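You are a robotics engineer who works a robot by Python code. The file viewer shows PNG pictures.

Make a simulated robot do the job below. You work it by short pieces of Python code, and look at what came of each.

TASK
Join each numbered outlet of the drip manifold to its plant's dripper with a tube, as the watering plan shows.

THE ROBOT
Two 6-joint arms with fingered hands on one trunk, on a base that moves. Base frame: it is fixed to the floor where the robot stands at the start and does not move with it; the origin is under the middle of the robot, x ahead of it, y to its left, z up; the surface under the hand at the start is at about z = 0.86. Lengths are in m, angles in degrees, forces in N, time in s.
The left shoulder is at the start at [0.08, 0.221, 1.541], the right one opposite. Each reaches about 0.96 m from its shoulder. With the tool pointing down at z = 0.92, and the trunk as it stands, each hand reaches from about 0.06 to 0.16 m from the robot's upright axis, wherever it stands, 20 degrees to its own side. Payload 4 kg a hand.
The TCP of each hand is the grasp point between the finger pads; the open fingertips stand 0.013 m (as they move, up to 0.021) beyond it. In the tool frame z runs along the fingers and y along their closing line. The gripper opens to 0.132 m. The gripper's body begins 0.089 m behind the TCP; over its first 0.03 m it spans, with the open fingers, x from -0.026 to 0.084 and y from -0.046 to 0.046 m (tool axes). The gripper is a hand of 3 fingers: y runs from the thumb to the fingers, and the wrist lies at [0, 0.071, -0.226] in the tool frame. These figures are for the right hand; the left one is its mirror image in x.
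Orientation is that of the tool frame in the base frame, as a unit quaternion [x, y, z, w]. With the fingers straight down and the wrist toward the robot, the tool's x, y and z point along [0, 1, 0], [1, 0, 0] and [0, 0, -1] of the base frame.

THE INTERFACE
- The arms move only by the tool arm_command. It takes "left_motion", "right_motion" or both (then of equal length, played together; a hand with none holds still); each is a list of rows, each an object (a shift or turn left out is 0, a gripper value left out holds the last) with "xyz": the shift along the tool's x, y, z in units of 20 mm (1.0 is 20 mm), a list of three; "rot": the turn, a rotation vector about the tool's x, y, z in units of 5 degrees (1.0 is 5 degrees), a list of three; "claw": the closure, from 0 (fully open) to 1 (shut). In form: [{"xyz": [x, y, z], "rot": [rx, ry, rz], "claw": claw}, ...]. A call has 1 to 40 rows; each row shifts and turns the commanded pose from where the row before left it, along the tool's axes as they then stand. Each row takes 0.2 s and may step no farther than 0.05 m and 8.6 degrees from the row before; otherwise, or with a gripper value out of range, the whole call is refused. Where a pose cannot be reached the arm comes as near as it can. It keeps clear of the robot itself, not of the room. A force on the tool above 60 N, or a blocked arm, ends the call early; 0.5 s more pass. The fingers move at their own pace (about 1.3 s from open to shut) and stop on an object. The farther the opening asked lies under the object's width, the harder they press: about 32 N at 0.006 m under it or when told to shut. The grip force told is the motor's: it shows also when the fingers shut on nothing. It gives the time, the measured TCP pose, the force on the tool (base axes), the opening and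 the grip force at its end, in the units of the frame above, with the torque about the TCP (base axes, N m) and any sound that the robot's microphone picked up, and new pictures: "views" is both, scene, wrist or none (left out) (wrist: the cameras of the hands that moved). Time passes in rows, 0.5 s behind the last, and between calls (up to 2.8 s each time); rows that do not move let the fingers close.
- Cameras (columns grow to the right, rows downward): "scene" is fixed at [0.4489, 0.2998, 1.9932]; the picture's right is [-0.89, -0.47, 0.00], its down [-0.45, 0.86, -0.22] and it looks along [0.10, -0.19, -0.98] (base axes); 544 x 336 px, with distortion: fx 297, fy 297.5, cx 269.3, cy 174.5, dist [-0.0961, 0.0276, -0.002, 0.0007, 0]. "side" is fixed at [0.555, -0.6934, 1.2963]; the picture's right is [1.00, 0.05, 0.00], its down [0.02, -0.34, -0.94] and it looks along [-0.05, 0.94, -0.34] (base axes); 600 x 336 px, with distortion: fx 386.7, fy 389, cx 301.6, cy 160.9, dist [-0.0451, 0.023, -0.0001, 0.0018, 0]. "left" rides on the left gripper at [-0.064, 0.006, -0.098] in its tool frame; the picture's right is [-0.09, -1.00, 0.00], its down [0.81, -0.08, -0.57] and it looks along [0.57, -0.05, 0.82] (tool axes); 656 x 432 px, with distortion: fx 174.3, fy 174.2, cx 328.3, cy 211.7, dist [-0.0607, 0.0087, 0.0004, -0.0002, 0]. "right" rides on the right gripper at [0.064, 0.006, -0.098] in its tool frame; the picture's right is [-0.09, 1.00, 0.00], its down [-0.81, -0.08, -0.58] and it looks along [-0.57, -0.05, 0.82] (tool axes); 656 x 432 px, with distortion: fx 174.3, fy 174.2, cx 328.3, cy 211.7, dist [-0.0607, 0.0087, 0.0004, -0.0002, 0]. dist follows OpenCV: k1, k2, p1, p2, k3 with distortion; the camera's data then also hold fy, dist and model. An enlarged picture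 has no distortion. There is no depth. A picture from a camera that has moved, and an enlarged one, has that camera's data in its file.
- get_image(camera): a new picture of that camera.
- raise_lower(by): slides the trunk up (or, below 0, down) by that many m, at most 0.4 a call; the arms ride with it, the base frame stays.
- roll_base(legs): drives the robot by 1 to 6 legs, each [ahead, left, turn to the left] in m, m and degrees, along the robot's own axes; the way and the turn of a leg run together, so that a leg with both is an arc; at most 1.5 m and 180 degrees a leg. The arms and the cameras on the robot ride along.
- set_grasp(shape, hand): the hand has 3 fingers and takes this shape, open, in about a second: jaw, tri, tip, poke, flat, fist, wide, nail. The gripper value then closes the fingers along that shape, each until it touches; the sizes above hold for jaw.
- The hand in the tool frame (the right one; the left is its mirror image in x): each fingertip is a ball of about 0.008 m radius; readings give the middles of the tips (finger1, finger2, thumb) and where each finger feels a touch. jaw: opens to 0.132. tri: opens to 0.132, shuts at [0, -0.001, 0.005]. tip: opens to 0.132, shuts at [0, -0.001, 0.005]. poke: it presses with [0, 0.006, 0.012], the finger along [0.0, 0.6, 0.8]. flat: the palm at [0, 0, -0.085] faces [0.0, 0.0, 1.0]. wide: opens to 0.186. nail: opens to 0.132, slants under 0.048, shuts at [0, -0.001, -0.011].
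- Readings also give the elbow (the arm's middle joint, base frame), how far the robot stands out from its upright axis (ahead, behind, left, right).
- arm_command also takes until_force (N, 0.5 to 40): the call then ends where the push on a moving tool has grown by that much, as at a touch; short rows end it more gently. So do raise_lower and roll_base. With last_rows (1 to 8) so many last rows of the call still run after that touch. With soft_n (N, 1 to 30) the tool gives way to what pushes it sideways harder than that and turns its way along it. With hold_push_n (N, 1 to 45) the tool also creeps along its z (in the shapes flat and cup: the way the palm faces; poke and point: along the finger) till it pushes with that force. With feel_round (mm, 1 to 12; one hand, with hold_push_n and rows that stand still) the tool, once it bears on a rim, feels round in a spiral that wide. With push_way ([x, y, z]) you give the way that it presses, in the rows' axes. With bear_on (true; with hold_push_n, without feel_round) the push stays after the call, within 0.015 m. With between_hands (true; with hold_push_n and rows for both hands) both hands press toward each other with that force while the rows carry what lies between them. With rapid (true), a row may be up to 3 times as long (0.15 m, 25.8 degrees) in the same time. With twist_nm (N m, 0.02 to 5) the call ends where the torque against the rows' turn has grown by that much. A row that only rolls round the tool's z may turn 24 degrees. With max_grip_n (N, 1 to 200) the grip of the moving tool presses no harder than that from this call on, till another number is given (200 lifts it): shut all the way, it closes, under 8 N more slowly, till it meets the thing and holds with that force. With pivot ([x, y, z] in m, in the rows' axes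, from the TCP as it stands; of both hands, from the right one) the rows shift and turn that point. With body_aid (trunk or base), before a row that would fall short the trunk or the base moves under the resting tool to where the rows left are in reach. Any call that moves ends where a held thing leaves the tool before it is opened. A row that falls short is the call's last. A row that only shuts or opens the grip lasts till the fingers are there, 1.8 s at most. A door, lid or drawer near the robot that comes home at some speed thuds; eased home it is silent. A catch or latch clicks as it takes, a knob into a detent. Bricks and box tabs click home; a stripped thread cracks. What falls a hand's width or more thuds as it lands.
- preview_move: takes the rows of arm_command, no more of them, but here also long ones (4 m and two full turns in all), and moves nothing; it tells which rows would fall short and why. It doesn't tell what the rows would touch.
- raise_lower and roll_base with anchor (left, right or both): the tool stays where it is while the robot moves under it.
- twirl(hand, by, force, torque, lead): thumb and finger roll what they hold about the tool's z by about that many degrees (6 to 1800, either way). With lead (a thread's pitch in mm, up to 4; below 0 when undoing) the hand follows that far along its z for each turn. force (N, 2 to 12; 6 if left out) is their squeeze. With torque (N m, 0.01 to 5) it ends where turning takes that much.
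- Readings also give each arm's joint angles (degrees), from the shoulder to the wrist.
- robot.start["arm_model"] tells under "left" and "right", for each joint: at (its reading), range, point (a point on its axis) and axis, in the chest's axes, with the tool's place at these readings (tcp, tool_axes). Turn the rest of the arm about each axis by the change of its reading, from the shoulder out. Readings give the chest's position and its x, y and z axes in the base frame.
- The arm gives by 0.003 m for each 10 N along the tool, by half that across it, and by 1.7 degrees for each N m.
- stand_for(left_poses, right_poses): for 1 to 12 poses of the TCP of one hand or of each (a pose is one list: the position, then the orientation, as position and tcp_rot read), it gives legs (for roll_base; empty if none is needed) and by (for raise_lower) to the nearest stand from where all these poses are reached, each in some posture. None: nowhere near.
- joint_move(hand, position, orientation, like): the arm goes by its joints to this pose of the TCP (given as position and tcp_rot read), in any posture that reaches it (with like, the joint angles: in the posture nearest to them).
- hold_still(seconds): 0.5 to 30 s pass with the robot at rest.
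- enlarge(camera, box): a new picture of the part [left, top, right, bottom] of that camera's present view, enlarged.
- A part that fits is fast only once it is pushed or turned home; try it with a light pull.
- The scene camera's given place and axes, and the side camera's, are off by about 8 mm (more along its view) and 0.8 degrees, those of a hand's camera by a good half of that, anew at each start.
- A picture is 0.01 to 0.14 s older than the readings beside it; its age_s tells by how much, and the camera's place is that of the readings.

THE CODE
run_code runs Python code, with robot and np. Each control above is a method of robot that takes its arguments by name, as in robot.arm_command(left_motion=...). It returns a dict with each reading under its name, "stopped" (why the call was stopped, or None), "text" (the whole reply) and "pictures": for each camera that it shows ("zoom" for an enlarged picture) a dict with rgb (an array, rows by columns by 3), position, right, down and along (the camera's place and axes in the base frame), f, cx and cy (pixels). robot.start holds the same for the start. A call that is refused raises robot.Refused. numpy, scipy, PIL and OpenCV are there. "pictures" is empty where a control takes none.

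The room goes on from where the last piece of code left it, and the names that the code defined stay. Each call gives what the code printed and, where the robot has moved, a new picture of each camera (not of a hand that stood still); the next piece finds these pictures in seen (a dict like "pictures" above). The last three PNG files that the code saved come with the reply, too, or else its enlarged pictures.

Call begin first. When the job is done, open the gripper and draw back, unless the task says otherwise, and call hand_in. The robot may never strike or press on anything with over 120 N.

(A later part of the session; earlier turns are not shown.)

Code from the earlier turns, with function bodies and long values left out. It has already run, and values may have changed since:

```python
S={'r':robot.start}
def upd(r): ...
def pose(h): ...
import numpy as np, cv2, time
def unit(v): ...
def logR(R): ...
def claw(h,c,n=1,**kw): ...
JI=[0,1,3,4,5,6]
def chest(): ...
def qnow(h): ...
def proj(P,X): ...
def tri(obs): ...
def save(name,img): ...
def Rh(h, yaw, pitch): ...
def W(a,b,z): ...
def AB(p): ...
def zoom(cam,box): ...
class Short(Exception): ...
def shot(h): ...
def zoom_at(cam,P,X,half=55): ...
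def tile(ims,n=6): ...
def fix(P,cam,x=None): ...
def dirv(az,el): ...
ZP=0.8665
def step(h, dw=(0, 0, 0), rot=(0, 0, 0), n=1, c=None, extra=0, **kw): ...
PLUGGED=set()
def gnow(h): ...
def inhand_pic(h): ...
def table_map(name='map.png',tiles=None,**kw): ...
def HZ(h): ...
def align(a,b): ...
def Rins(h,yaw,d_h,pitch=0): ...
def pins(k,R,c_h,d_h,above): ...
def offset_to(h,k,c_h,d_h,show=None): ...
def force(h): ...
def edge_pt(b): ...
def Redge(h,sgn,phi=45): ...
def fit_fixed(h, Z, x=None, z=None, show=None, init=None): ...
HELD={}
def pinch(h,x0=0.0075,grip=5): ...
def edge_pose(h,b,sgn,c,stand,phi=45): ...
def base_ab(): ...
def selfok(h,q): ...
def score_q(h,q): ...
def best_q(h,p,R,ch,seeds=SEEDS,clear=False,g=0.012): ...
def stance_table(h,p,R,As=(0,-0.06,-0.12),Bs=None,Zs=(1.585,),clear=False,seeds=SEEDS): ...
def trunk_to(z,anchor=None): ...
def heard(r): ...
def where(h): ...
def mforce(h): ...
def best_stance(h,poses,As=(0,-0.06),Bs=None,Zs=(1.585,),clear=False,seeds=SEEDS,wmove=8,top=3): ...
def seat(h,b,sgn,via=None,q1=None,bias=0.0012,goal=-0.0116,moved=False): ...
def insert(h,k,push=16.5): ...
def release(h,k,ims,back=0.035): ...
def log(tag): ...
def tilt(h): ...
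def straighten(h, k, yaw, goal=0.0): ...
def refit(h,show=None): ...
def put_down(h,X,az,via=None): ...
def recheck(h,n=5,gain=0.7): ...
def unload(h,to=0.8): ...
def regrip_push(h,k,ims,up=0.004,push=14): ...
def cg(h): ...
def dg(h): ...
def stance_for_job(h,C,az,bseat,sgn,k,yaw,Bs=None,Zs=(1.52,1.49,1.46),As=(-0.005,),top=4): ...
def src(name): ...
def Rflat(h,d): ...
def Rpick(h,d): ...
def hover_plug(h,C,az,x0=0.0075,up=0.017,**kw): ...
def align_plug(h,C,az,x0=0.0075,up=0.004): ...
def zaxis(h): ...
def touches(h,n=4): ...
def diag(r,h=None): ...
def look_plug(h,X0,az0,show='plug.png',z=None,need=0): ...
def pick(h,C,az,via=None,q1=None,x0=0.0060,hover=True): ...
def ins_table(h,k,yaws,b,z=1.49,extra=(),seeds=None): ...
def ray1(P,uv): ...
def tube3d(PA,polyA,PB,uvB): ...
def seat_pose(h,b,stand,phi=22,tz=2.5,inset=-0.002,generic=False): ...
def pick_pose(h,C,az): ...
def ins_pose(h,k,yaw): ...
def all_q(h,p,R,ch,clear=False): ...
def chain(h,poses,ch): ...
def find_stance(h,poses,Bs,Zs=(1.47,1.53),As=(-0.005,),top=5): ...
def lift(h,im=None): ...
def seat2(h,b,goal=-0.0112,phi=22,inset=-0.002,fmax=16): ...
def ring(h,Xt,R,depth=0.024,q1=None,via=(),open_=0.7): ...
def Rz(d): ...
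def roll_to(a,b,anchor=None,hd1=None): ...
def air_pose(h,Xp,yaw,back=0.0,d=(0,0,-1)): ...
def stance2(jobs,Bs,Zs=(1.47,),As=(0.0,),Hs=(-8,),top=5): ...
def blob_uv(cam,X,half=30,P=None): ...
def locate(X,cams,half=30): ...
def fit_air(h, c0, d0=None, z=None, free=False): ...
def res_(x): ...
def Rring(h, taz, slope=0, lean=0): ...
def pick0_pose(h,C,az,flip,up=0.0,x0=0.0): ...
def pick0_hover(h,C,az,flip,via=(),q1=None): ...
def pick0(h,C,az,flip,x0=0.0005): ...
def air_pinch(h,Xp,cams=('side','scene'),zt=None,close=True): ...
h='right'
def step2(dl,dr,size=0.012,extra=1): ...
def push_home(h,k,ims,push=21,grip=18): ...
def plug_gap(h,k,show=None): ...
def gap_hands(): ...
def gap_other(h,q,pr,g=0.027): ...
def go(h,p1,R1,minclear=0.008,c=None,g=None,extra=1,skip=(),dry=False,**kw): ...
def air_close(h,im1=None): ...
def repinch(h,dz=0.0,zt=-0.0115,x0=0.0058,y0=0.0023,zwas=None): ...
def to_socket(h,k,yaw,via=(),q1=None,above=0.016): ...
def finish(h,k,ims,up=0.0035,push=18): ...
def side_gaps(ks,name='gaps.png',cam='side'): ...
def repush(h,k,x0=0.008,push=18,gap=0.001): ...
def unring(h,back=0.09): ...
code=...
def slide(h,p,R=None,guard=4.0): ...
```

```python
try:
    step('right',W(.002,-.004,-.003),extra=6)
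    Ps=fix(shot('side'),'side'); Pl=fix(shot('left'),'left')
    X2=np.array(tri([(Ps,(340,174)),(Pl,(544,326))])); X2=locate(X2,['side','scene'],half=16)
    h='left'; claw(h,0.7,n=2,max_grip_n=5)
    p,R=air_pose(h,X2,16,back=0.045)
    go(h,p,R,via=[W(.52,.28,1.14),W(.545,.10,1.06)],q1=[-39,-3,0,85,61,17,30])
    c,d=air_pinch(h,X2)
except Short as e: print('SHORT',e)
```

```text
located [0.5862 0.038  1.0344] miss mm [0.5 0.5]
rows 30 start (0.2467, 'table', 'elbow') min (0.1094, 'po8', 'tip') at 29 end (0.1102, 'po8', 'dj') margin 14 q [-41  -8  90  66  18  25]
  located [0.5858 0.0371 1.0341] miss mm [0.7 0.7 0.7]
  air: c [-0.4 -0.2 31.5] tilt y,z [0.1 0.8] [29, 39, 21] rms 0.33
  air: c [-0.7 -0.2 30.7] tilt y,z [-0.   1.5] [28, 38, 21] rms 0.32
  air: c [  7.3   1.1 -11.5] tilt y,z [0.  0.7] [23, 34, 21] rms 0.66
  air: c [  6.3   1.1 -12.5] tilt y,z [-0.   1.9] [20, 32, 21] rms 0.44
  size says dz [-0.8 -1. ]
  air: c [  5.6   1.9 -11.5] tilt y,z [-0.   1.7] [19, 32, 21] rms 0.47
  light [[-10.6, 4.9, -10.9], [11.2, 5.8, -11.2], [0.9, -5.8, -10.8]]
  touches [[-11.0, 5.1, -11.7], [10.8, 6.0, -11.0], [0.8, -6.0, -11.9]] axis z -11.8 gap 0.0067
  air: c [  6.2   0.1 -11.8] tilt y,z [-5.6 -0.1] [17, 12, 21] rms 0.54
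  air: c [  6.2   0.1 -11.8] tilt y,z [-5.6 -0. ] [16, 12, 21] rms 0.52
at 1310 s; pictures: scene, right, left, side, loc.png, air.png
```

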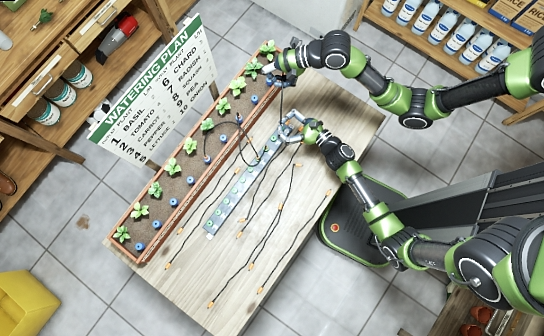

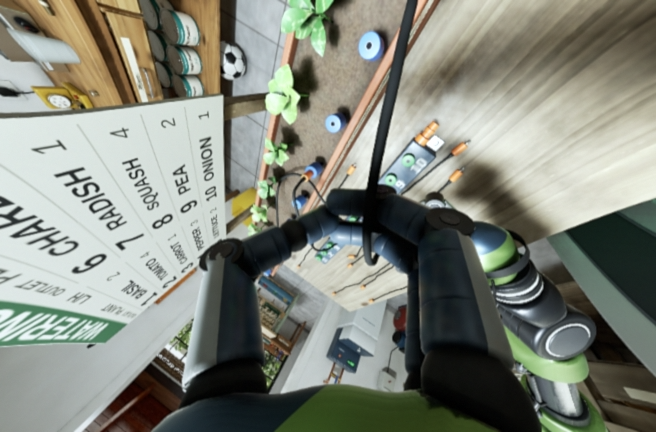

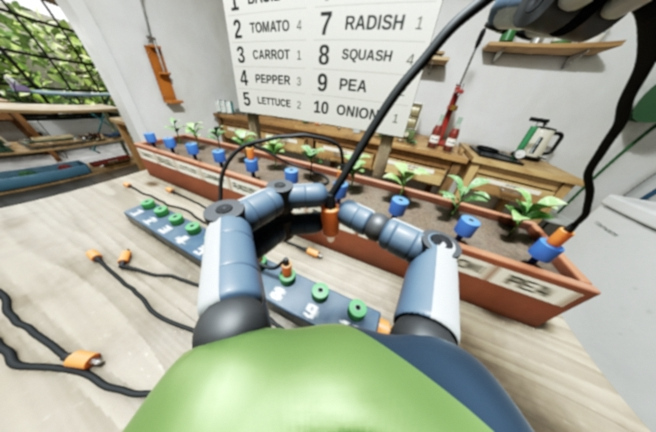

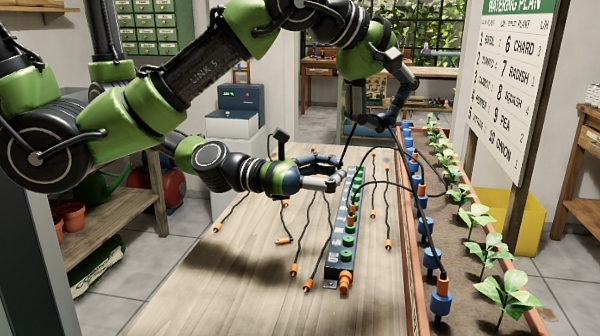

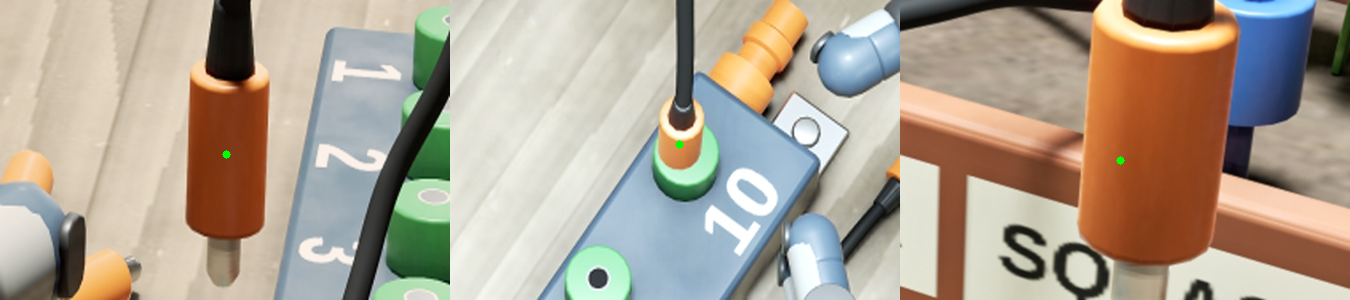

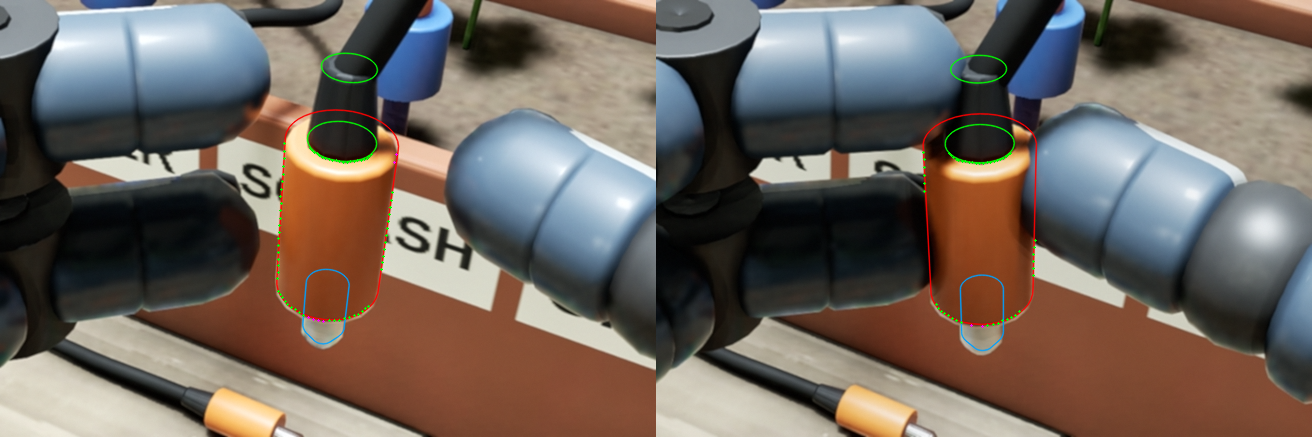

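```python
try:
    Ri=Rins(h,16,d); pi=pins('o9',Ri,c,d,0.016); e=pi-pose(h)[0]; print(np.round(AB(e),3))
    step2(e+[0,0,0.035],W(.012,-.045,0)+[0,0,-0.085])
    go('right',pose('right')[0],Rring('right',-50,0,5),astep=4)
    try: claw('right',0.05,n=7)
    except Short as e: print(e); claw('right',0.05,n=5)
    step('right',extra=3); print(S['r'].get('right_touch'))
except Short as e: print('SHORT',e)
```

```text
[ 0.021  0.01  -0.097]
rows 6 start (0.0877, 'plants', 'dj') min (0.0771, 'plants', 'mj') at 6 end (0.0771, 'plants', 'mj') margin 14 q [ -7  24  91  18 -74 156]
[[0.0108, 0.0054, -0.0098], [-0.0119, 0.0073, -0.0098], [-0.0009, -0.0036, -0.0116]]
at 1320 s; pictures: scene, right, left, side
```

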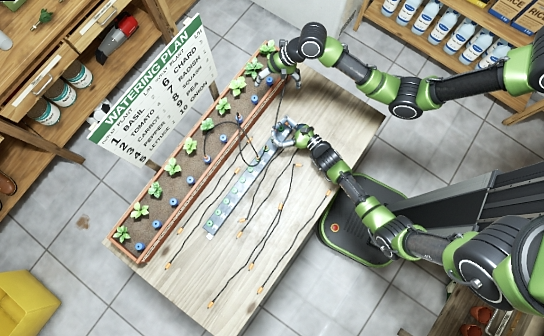

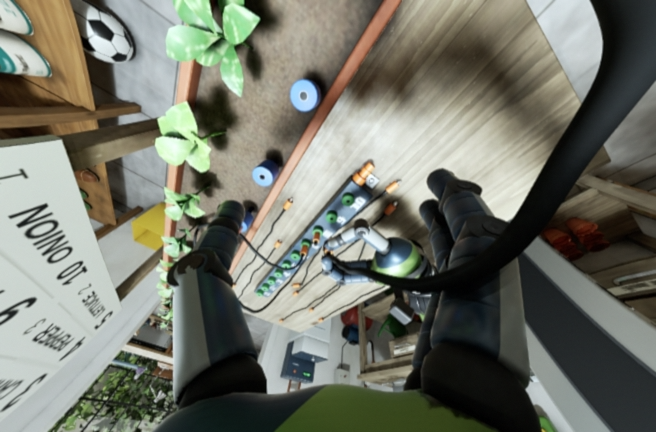

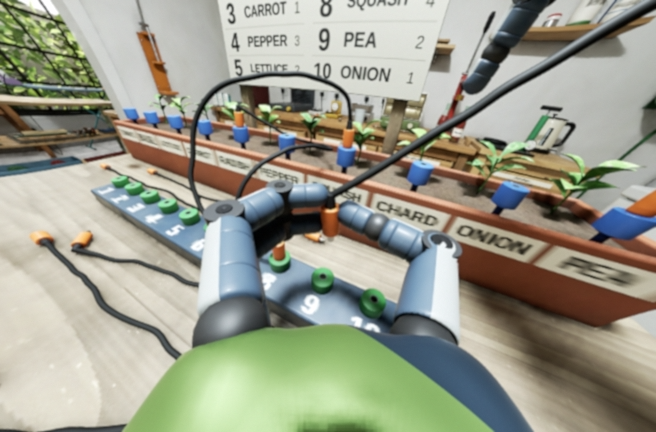

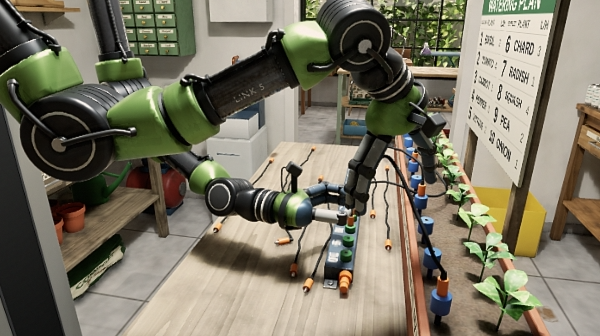

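```python
try:
    R=pose('right')[1]; r=step('right',R[:,1]*0.035*[1,1,0]+[0,0,0.02],n=7,until_force=2.0); print(r['stopped']); a=shot('right')['rgb']
    r=step('right',[0,0,0.07],n=12,until_force=2.0); print(r['stopped'],r['right_force'],heard(r)); step('right',extra=2); save('a.png',a)
except Short as e: print('SHORT',e)
diag(S['r'],'left')
```

```text
None
None [-0.5, 0.5, 0.4] []
   F [-0.2 -0.1  0.1] grip 11.9 gap 0.0068 tips [[-11.5, 11.1, -11.0], [11.6, 11.6, -10.7], [0.0, -11.9, -13.2]] [[-11.0, 4.5, -11.8], [10.9, 6.6, -11.3], [0.7, -6.4, -12.3]]
at 1326 s; pictures: scene, right, side, a.png
```

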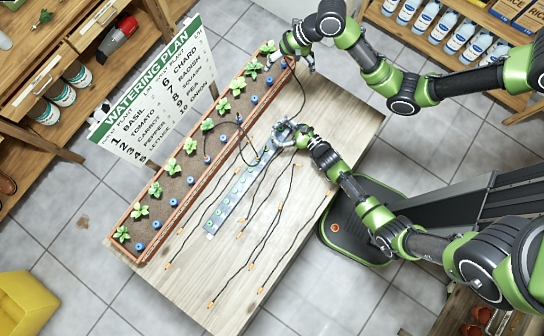

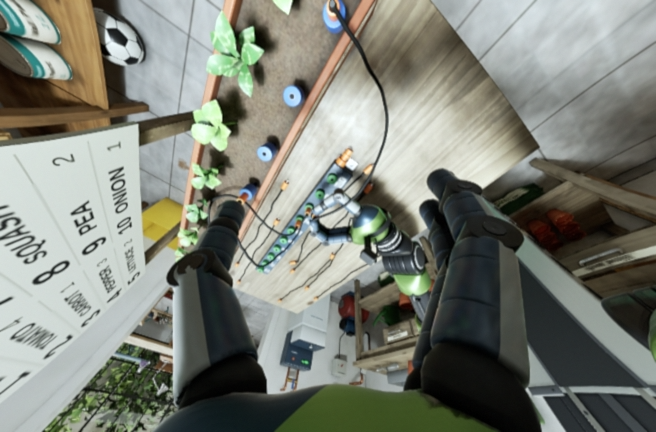

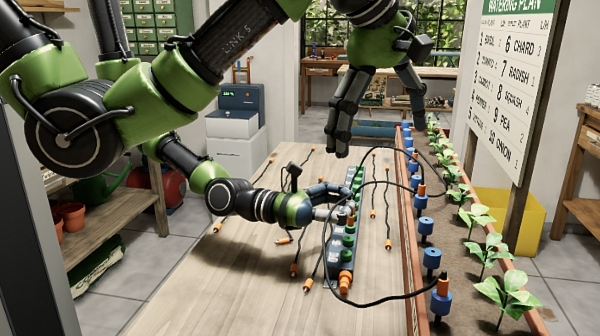

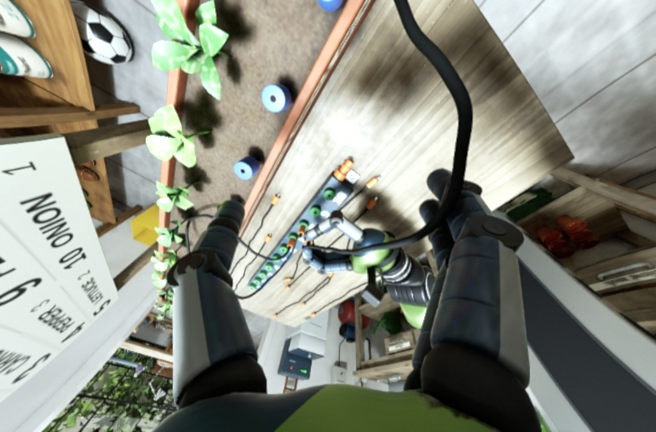

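```python
try:
    claw('right',0.7,n=2,max_grip_n=5)
    go('right',W(.56,-.42,1.16),Rh('right',-15,50))
    im=to_socket(h,'o9',16)
    ims=insert(h,'o9'); diag(S['r'])
except Short as e: print('SHORT',e)
```

```text
rows 15 start (0.1445, 'plants', 'dj') min (0.1498, 'plants', 'dj') at 1 end (0.2108, 'table', 'elbow') margin 8 q [  42    6  126   56 -107   78]
rows 3 start (0.0227, 'po8', 'dj') min (0.0083, 'po8', 'dj') at 3 end (0.0083, 'po8', 'dj') margin 59 q [-32   5  61  21  22  67]
  air: c [  6.4   0.1 -11.8] tilt y,z [-5.6 -0.6] [29, 13, 21] rms 0.50
  hole-tip (a,b,z) mm [  1.7    1.09 -15.85] hole-known [ 0.43 -0.15] rad 3.98 rms 0.02 ok lean [-0.6 -0.2]
  hole-tip (a,b,z) mm [ 1.04 -1.42 -8.53] hole-known [ 0.43 -0.35] rad 4.98 rms 0.31 BAD lean [-0.3  0.1]
SHORT hole not seen
at 1334 s; pictures: scene, right, left, side, 2267_zoom.png, 2269_zoom.png, 2272_zoom.png
```

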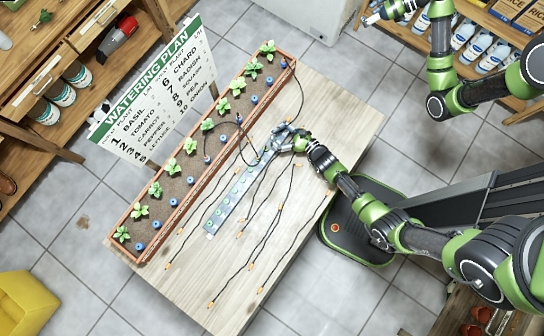

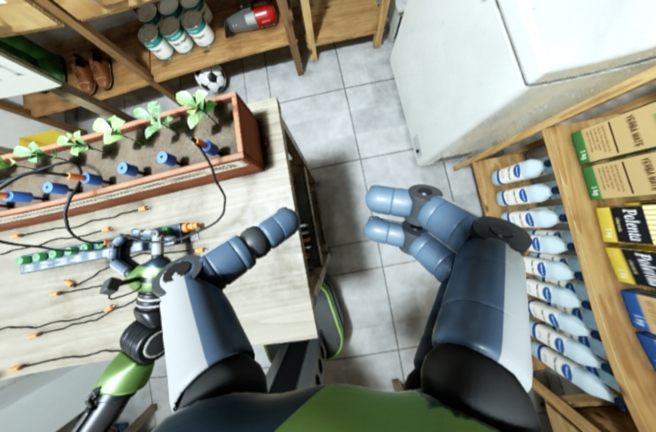

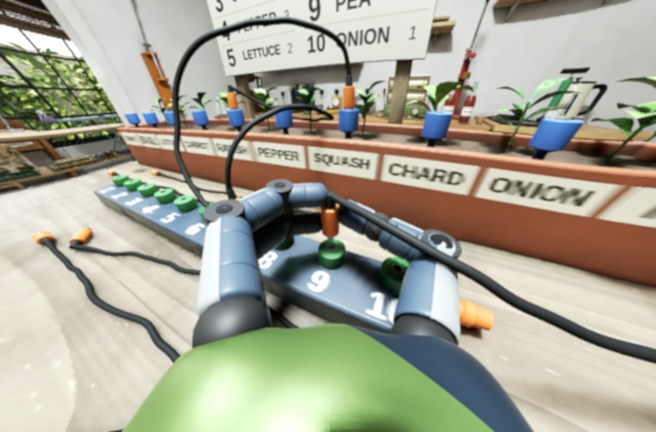

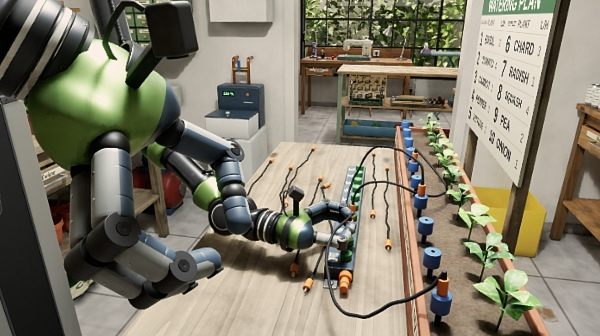

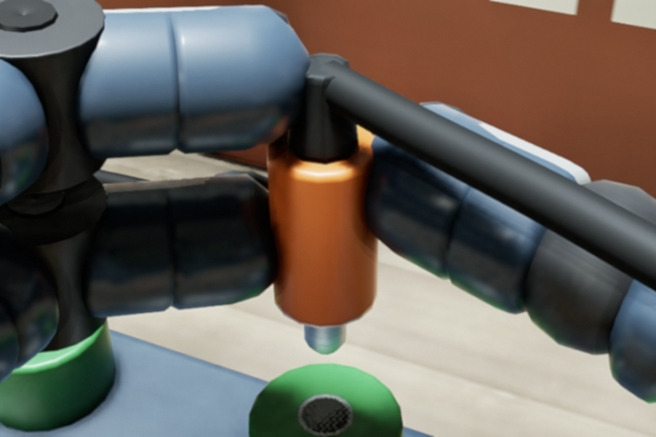

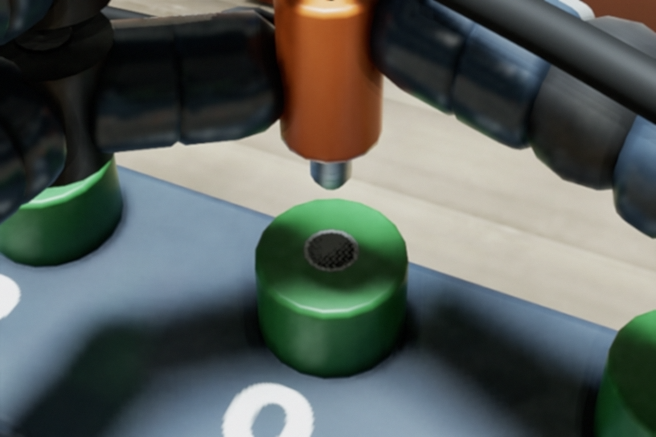

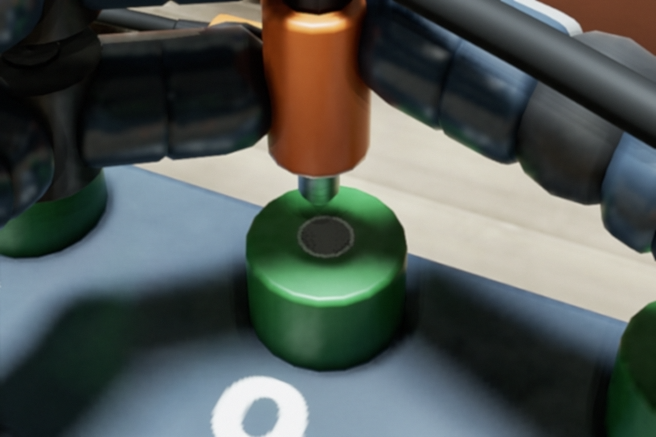

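```python
s0=src('find_socket')[1]
s0=s0.replace("if kind=='o': c=f[...,1]-0.5*(f[...,0]+f[...,2])","if kind=='o': c=150*(f[...,1]-0.5*(f[...,0]+f[...,2]))/(f[...,1]+25)").replace("else: c=f[...,2]-f[...,0]","else: c=150*(f[...,2]-f[...,0])/(f[...,2]+25)")
s1=src('insert')[1].replace("if not ok and above>0.004: raise Short('hole not seen')","if not ok and above>0.006: raise Short('hole not seen')")
open('lib36.py','w').write(s0+'\n'+s1); exec(s0); exec(s1)
try:
    ims=insert(h,'o9'); diag(S['r'])
except Short as e: print('SHORT',e)
```

```text
hole-tip (a,b,z) mm [ 0.92 -0.38 -8.53] hole-known [0.31 0.69] rad 4.04 rms 0.02 ok lean [-0.3  0.1]
  hole-tip (a,b,z) mm [-2.38 -0.96 -5.43] hole-known [-0.74 -1.  ] rad 3.92 rms 0.03 ok lean [0.4 0.1]
  hole-tip (a,b,z) mm [-0.32  0.44 -6.91] hole-known [0.84 0.9 ] rad 3.99 rms 0.03 ok lean [0.5 0. ]
  first touch: depth 2.1 mm [0.2, -0.8, 0.1] [-0.02, 0.04, 0.01] []
   F [ 0.  -0.4 -0.1] grip 13.4 gap 0.0067 tips [[-11.5, 11.1, -11.0], [11.6, 11.6, -10.7], [0.0, -11.9, -13.2]] [[-10.8, 5.5, -10.4], [11.9, 6.2, -11.3], [1.6, -6.2, -12.3]]
at 1338 s; pictures: scene, left, side, ins.png
```

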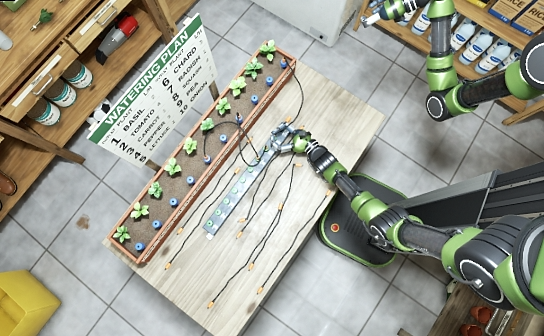

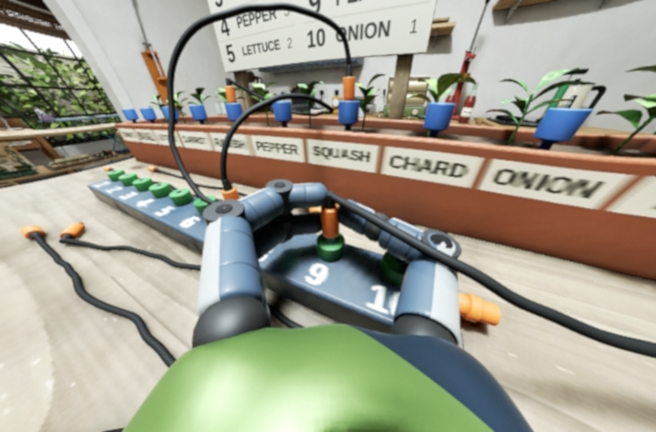

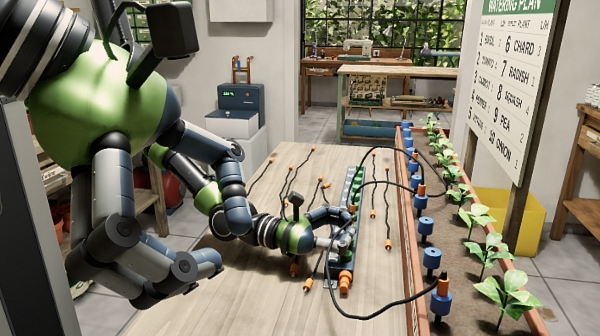

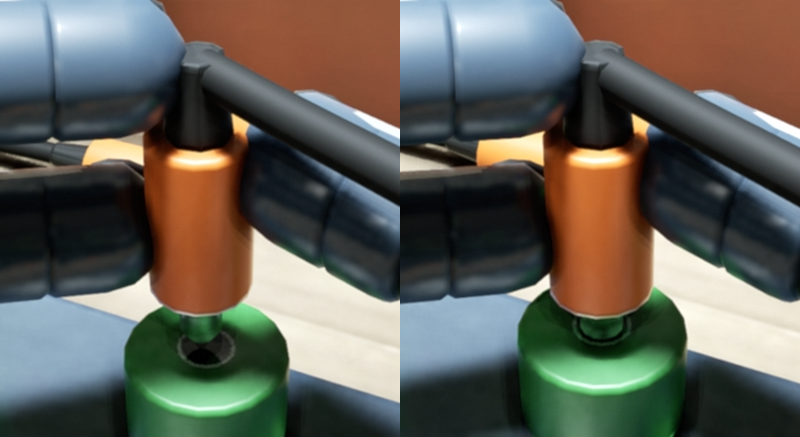

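```python
code='''
def finish(h,k,ims,up=0.003,push=18,back=0.04):
    r=step(h,extra=2)
    for i in range(12):
        fz=mforce(h)[2]
        if fz<-1.8: break
        r=step(h,[0,0,min(0.004,max(0.001,0.0004*(fz+2.0)))],extra=2)
    print('  pull',mforce(h),heard(r))
    if mforce(h)[2]>-1.5: raise Short('did not hold a pull')
    step(h,[0,0,-0.001]); PLUGGED.add(k); HELD.pop(h,None)
    claw(h,0.86,n=2); step(h,[0,0,up-0.001],extra=1)
    upd(robot.arm_command(**{h+'_motion':[{'claw':1.0}]*6},max_grip_n=5)); r=upd(robot.arm_command(**{h+'_motion':[{'claw':1.0}]*3},max_grip_n=17))
    r=step(h,[0,0,-0.018],n=18,until_force=push); print('  second push',heard(r),(r['stopped'] or '')[:60]); ims.append(inhand_pic(h)['rgb'])
    print('  left at',unload(h,to=3.0)); claw(h,0.83,n=3); Rn=pose(h)[1]; r=step(h,-Rn[:,2]*back+[0,0,0.005],n=8,until_force=4); print('  back',r['stopped'] and r['stopped'][:50],r[h+'_force'],heard(r))
    save('ins.png',tile([i[:,130:530] for i in ims[-2:]+[plug_gap(h,k)]],3))
'''
open('lib36.py','a').write(code); exec(code)
try:
    ok=push_home(h,'o9',ims); print(ok)
    if ok: finish(h,'o9',ims)
except Short as e: print('SHORT',e)
```

```text
pushed: depth 9.4 mm [-2.2, 1.7, 4.6] [-0.03, 0.09, -0.02] ['heard: snap'] stopped in row 20 (left hand): the force on the tool changed by as muc
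True
  pull [ 0.27 -2.49 -3.07] []
  second push [] stopped in row 14 (left hand): the force on the tool changed
  left at [ 2.14 -1.42  2.08]
  back None [0.0, 0.0, 0.2] []
at 1361 s; pictures: scene, left, side, ins.png
```

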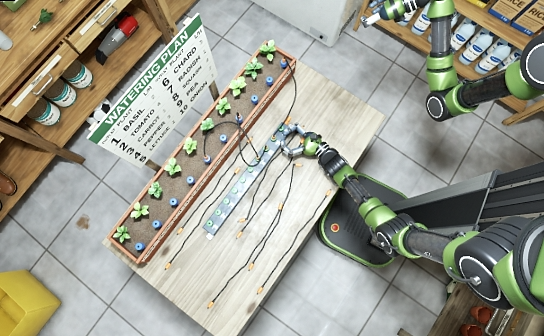

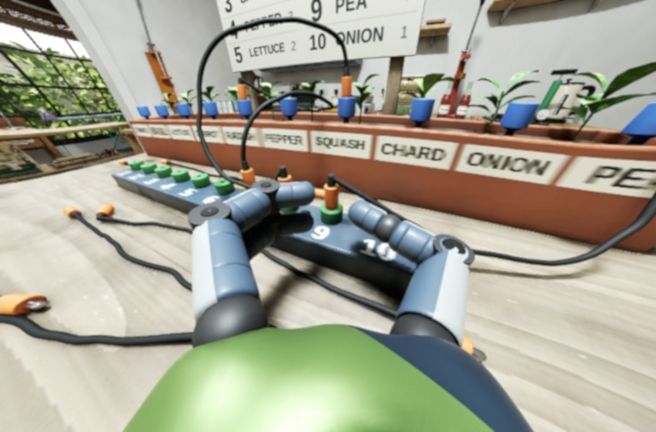

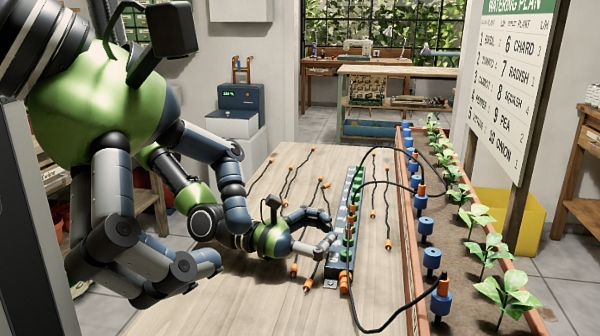

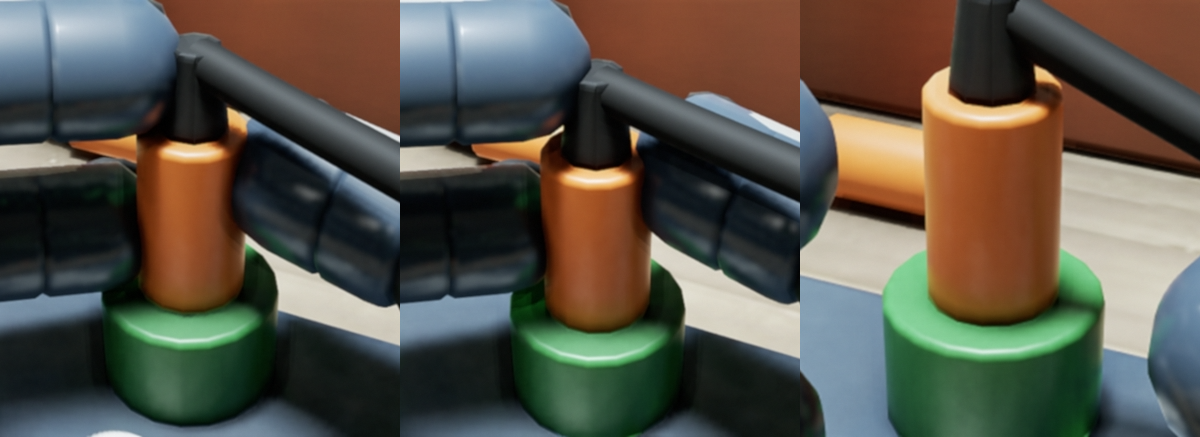

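```python
try:
    go(h,W(.53,-.06,1.03),Rh(h,5,45),via=[W(.555,.02,.96)],q1=[-38,-5,0,100,10,-45,100],minclear=0.002)
except Short as e: print('SHORT',e)
Pl=fix(shot(h),h); Zs=fix(zoom('side',[290,200,480,336]),'side'); save('a.png',Zs['rgb']); side_gaps(['d10','o9'])
```

```text
rows 10 start (0.0137, 'table', 'wrist') min (0.0307, 'manifold', 'tip') at 1 end (0.1358, 'po9', 'dj') margin 38 q [-40  -2 109   5 -50 117]
at 1363 s; pictures: scene, left, side, a.png, gaps.png
```

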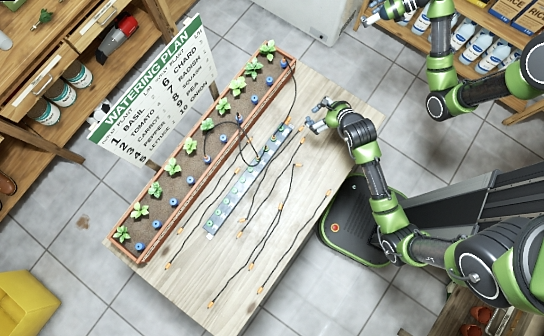

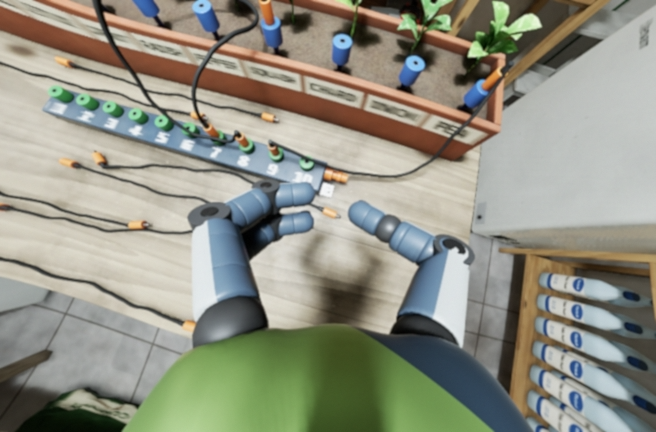

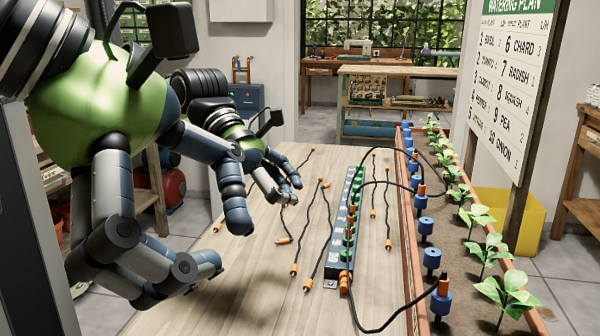

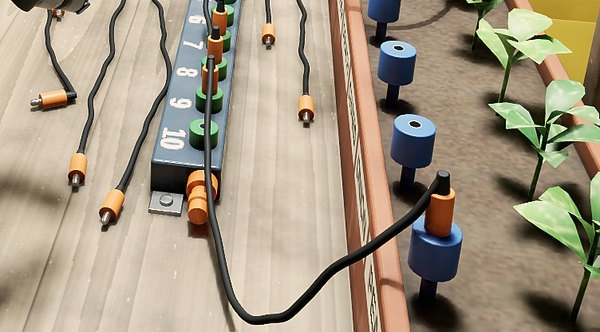

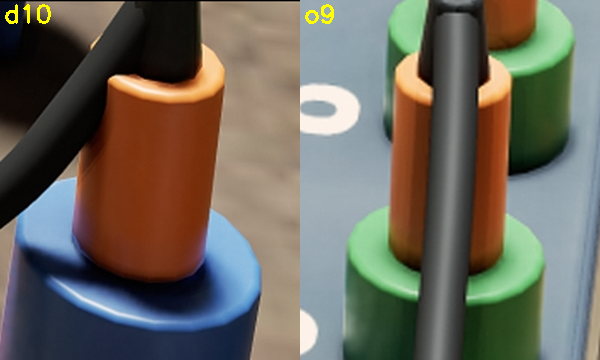

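```python
polyL=[(275,148),(300,163),(325,168),(350,173),(390,176),(420,168),(445,148),(470,118)]
for uv in [(208,140),(210,200),(215,240),(225,285),(240,314),(275,316),(320,280)]:
    X,e=tube3d(Pl,polyL,Zs,uv); print(uv,np.round(AB(X),4),round(e,1))
```

```text
(208, 140) [0.6122 0.0073 0.8822] 0.1
(210, 200) [ 0.6195 -0.0634  0.881 ] 0.0
(215, 240) [ 0.6262 -0.111   0.8866] 0.0
(225, 285) [ 0.6352 -0.1432  0.8803] 0.6
(240, 314) [ 0.6457 -0.14    0.8564] 0.0
(275, 316) [ 0.6736 -0.0178  0.7449] 0.0
(320, 280) [0.7196 0.1271 0.6607] 0.0
at 1363 s; pictures: none, as the robot has not moved
```

```python
try:
    go('left',W(.50,.33,1.18),Rh('left',10,55),via=[W(.47,.05,1.14)])
    claw('right',1.0,n=4,max_grip_n=3); R=Rh('right',-8,50)
    go('right',W(.595,-.135,.878),R,via=[W(.56,-.25,1.02),W(.58,-.14,.93)],minclear=0.003)
    go('right',W(.688,-.135,.880),R,minclear=0.003,step=0.008)
    go('right',W(.64,-.15,1.0),R,via=[W(.655,-.135,.885)],minclear=0.003)
    claw('right',0.7,n=2,max_grip_n=5); go('right',W(.54,-.40,1.12),Rh('right',-15,50))
except Short as e: print('SHORT',e)
table_map()
```

```text
rows 20 start (0.1357, 'po9', 'dj') min (0.1467, 'po9', 'dj') at 1 end (0.2351, 'table', 'elbow') margin 8 q [  25   10  128   50 -107   91]
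rows 20 start (0.2124, 'table', 'elbow') min (0.0087, 'table', 'tip') at 20 end (0.0087, 'table', 'tip') margin 11 q [ -3  -5  89  46 -48  65]
rows 12 start (0.0081, 'table', 'tip') min (0.0083, 'table', 'tip') at 1 end (0.0107, 'table', 'tip') margin 60 q [ -1  10  72  48 -49  61]
rows 7 start (0.0103, 'table', 'tip') min (0.0137, 'table', 'dj') at 1 end (0.077, 'planter', 'tip') margin 44 q [  0   1 103  39 -66  79]
rows 12 start (0.0773, 'planter', 'tip') min (0.09, 'planter', 'tip') at 1 end (0.2177, 'table', 'fore') margin 12 q [  42   -1  127   55 -103   73]
at 1385 s; pictures: scene, right, left, side, map.png
```

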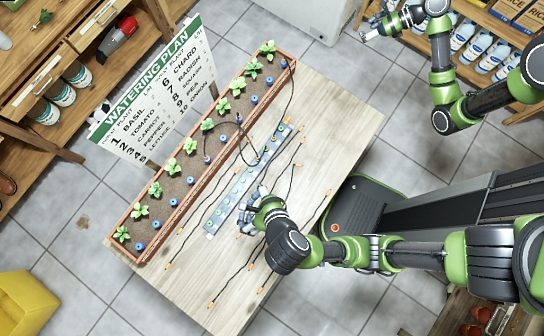

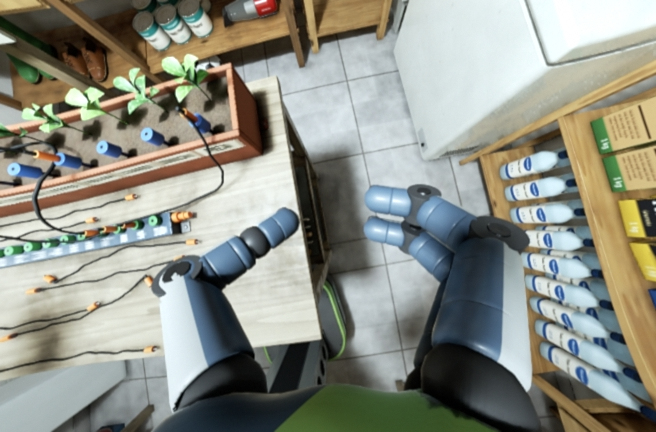

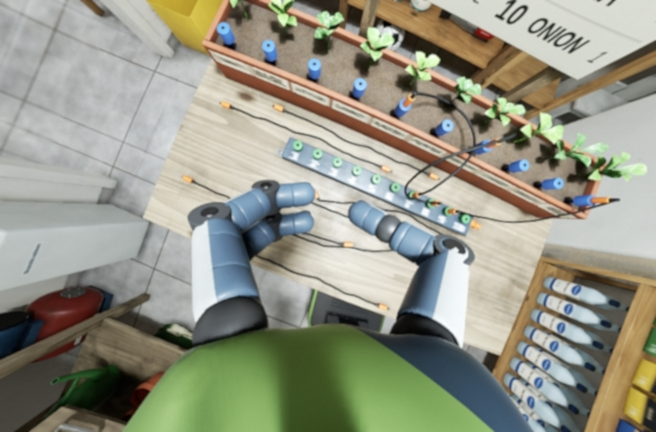

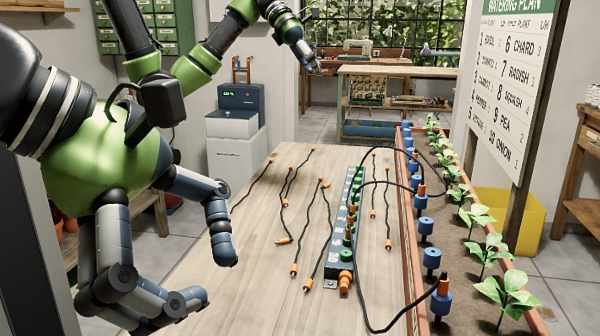

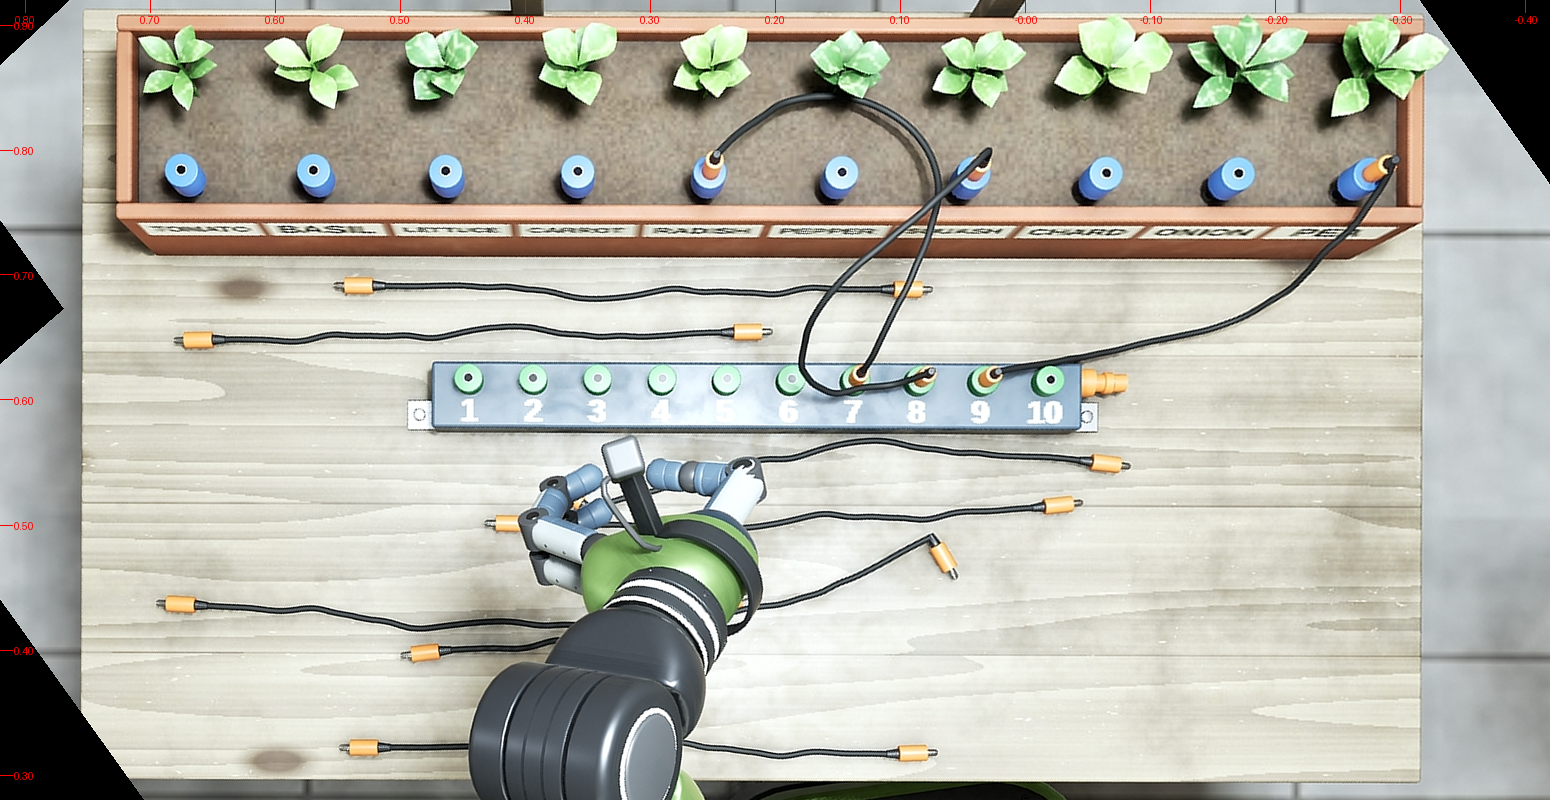

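```python
code='''
def find_tube(views,X0,t0,rng=0.04,half=0.022,show='tube.png'):
    t0=unit(t0); n1=unit(np.cross(t0,[0,0,1.])); n2=np.cross(n1,t0); g=np.arange(-rng,rng+1e-6,0.0015); U,V=np.meshgrid(g,g); Cc=X0+U.reshape(-1,1)*n1+V.reshape(-1,1)*n2
    Cc=Cc[Cc[:,2]>0.876]; s=np.linspace(-half,half,7); G=[np.log(cv2.GaussianBlur(cv2.cvtColor(P['rgb'],cv2.COLOR_RGB2GRAY).astype(np.float32),(0,0),0.7)+25) for P in views]; best=(-9,)
    def samp(P,I,X):
        uv=proj(P,X.reshape(-1,3)).astype(np.float32).reshape(X.shape[0],X.shape[1],2); return cv2.remap(I,uv[...,0],uv[...,1],cv2.INTER_LINEAR,borderMode=cv2.BORDER_CONSTANT,borderValue=4.5)
    for da in (-0.25,0,0.25):
        for de in (-0.3,-0.1,0.1,0.3):
            t=unit(t0+n1*da+n2*de); X=Cc[:,None]+s[None,:,None]*t; tot=[]
            for P,I in zip(views,G):
                w=np.cross(t,Cc-np.array(P['position'])); w=w/np.linalg.norm(w,axis=1,keepdims=True); w=w[:,None]*0.0055
                tot.append(np.clip(np.minimum(samp(P,I,X+w),samp(P,I,X-w))-samp(P,I,X),-0.2,1.0).mean(1))
            tot=np.array(tot); sc=tot.sum(0)-3*np.linalg.norm(Cc-X0,axis=1); i=sc.argmax()
            if sc[i]>best[0]: best=(sc[i],Cc[i],t,tot[:,i])
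    _,X,t,ts=best; ims=[]
    for P in views:
        im=P['rgb'].copy()
        for u in proj(P,X+s[:,None]*t): cv2.circle(im,(int(u[0]),int(u[1])),2,(0,255,0),-1)
        ims.append(cv2.resize(im,(525,346)))
    save(show,tile(ims,len(ims))); print('  tube at',np.round(AB(X),3),'dir',np.round(AB(t),2),'scores',np.round(ts,2),'off mm',np.round(AB(X-X0)*1000)); return X,t,ts
def other(h): return 'left' if h=='right' else 'right'
def lift_and_look(P,pivot,taz,Rq,q1=None,H=0.15,via=()):
    Q=other(P); u=W(np.cos(np.radians(taz)),np.sin(np.radians(taz)),0)
    step(P,u*0.008+[0,0,0.03],n=5); step(P,u*0.008+[0,0,H-0.03],n=12,extra=2); diag(S['r'],P)
    X0=np.r_[(pivot+u*0.085)[:2],0.922]; t0=u*0.68-np.array([0,0,0.73])
    if abs(gnow(Q)-0.027)>0.004: claw(Q,0.7,n=2,max_grip_n=5)
    go(Q,X0-Rq[:,2]*0.085+u*0.015+W(-0.025,0,0),Rq,q1=q1,via=via)
    Pc=fix(shot('scene'),'scene'); views=[fix(shot(P),P),fix(shot(Q),Q),fix(zoom_at('scene',Pc,X0,45),'scene')]
    return find_tube(views,X0,t0)
'''
open('lib36.py','a').write(code); exec(code)
C=W(.475,.066,ZP); az=np.radians(205-8)
Rq=Rring('left',88,35,8)
out=stance2([('right',[pick0_pose('right',C,az,False),pick0_pose('right',C,az,False,0.15)]),('left',[(W(.46,.145,.90),Rq),(W(.46,.21,1.03),Rring('left',85,20,10))])],np.arange(-0.15,0.1,0.04),Zs=(1.50,1.54,1.585),As=(0.0,),Hs=(0,),top=4)
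```

```text
v 19 s 20 | a 0.000 b -0.15 z 1.50 hd 0 [[[-34, 28, 50, 41, -70, 96], [-34, 26, 79, 38, -91, 113]], [[23, -1, 89, -126, 64, -31], [26, 2, 111, -138, 80, -25]]]
  v 18 s 18 | a 0.000 b -0.11 z 1.54 hd 0 [[[-31, 25, 48, 42, -68, 89], [-31, 21, 80, 39, -90, 108]], [[18, -3, 84, -124, 56, -34], [21, -3, 109, -140, 72, -25]]]
  v 16 s 17 | a 0.000 b -0.11 z 1.50 hd 0 [[[-31, 23, 59, 40, -75, 96], [-31, 22, 86, 39, -95, 112]], [[18, -4, 92, -128, 60, -27], [21, -1, 115, -141, 77, -21]]]
  v 14 s 15 | a 0.000 b -0.07 z 1.54 hd 0 [[[-27, 20, 56, 41, -73, 89], [-27, 17, 86, 39, -94, 106]], [[12, -5, 86, -126, 51, -29], [15, -5, 112, -143, 68, -20]]]
at 1385 s; pictures: none, as the robot has not moved
```

```python
try:
    trunk_to(1.54); go('left',W(.50,.45,1.18),Rh('left',20,55)); roll_to(0.0,-0.11,hd1=0)
    h='right'; claw(h,0.83,n=2,max_grip_n=5)
    C,az,q=pick0_hover(h,C,az,False,via=[W(.47,-.15,1.10),W(.47,.05,1.02)],q1=[-31,25,0,48,42,-68,89])
    if q>=40:
        C,az=pick0(h,C,az,False)
        Xt,t,ts=lift_and_look(h,C-dirv(az,0)*0.021,112,Rq,q1=[25,-5,0,100,50,-65,148],via=[W(.46,.28,1.08)])
except Short as e: print('SHORT',e)
```

```text
rows 5 start (0.2685, 'table', 'elbow') min (0.2692, 'table', 'elbow') at 1 end (0.2729, 'table', 'elbow') margin 10 q [  36   13  115   49 -101   83]
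base [-0.003 -0.112] -0.3 None
rows 30 start (0.2578, 'table', 'fore') min (0.0198, 'table', 'tip') at 30 end (0.0198, 'table', 'tip') margin 12 q [-31  23  56  41 -72  93]
  plug [0.4747 0.0657 0.8665] az 202.8 q 90
  plug [0.4747 0.0657 0.8665] az 202.8 q 90 corr [  1.1  -1.9 -15. ] [0.2 0.1 5.8]
  plug [0.4745 0.0648 0.8665] az 202.8 q 87 corr [-1.  -0.1 -0.3] [-0.3 -0.3 -0.2]
  touches [[10.0, 6.1, -9.6], [-10.8, 5.6, -10.2], [-0.2, -6.2, -11.3]] gap 0.0093
   F [ 0.1  0.2 -0.2] grip 10.1 gap 0.0094 tips [[11.9, 11.3, -10.8], [-12.0, 12.2, -12.0], [-0.2, -12.3, -13.0]] [[10.1, 5.9, -10.3], [-11.4, 6.7, -10.5], [-0.3, -6.6, -11.1]]
rows 18 start (0.2723, 'table', 'elbow') min (0.117, 'table', 'dj') at 18 end (0.117, 'table', 'dj') margin 15 q [ 31  -5 102  53 -76 152]
  tube at [0.462 0.166 0.932] dir [-0.05  0.77 -0.64] scores [0.92 0.19 1.  ] off mm [ 1. 11. 10.]
at 1418 s; pictures: scene, right, left, side, plug.png, pinch.png, tube.png
```

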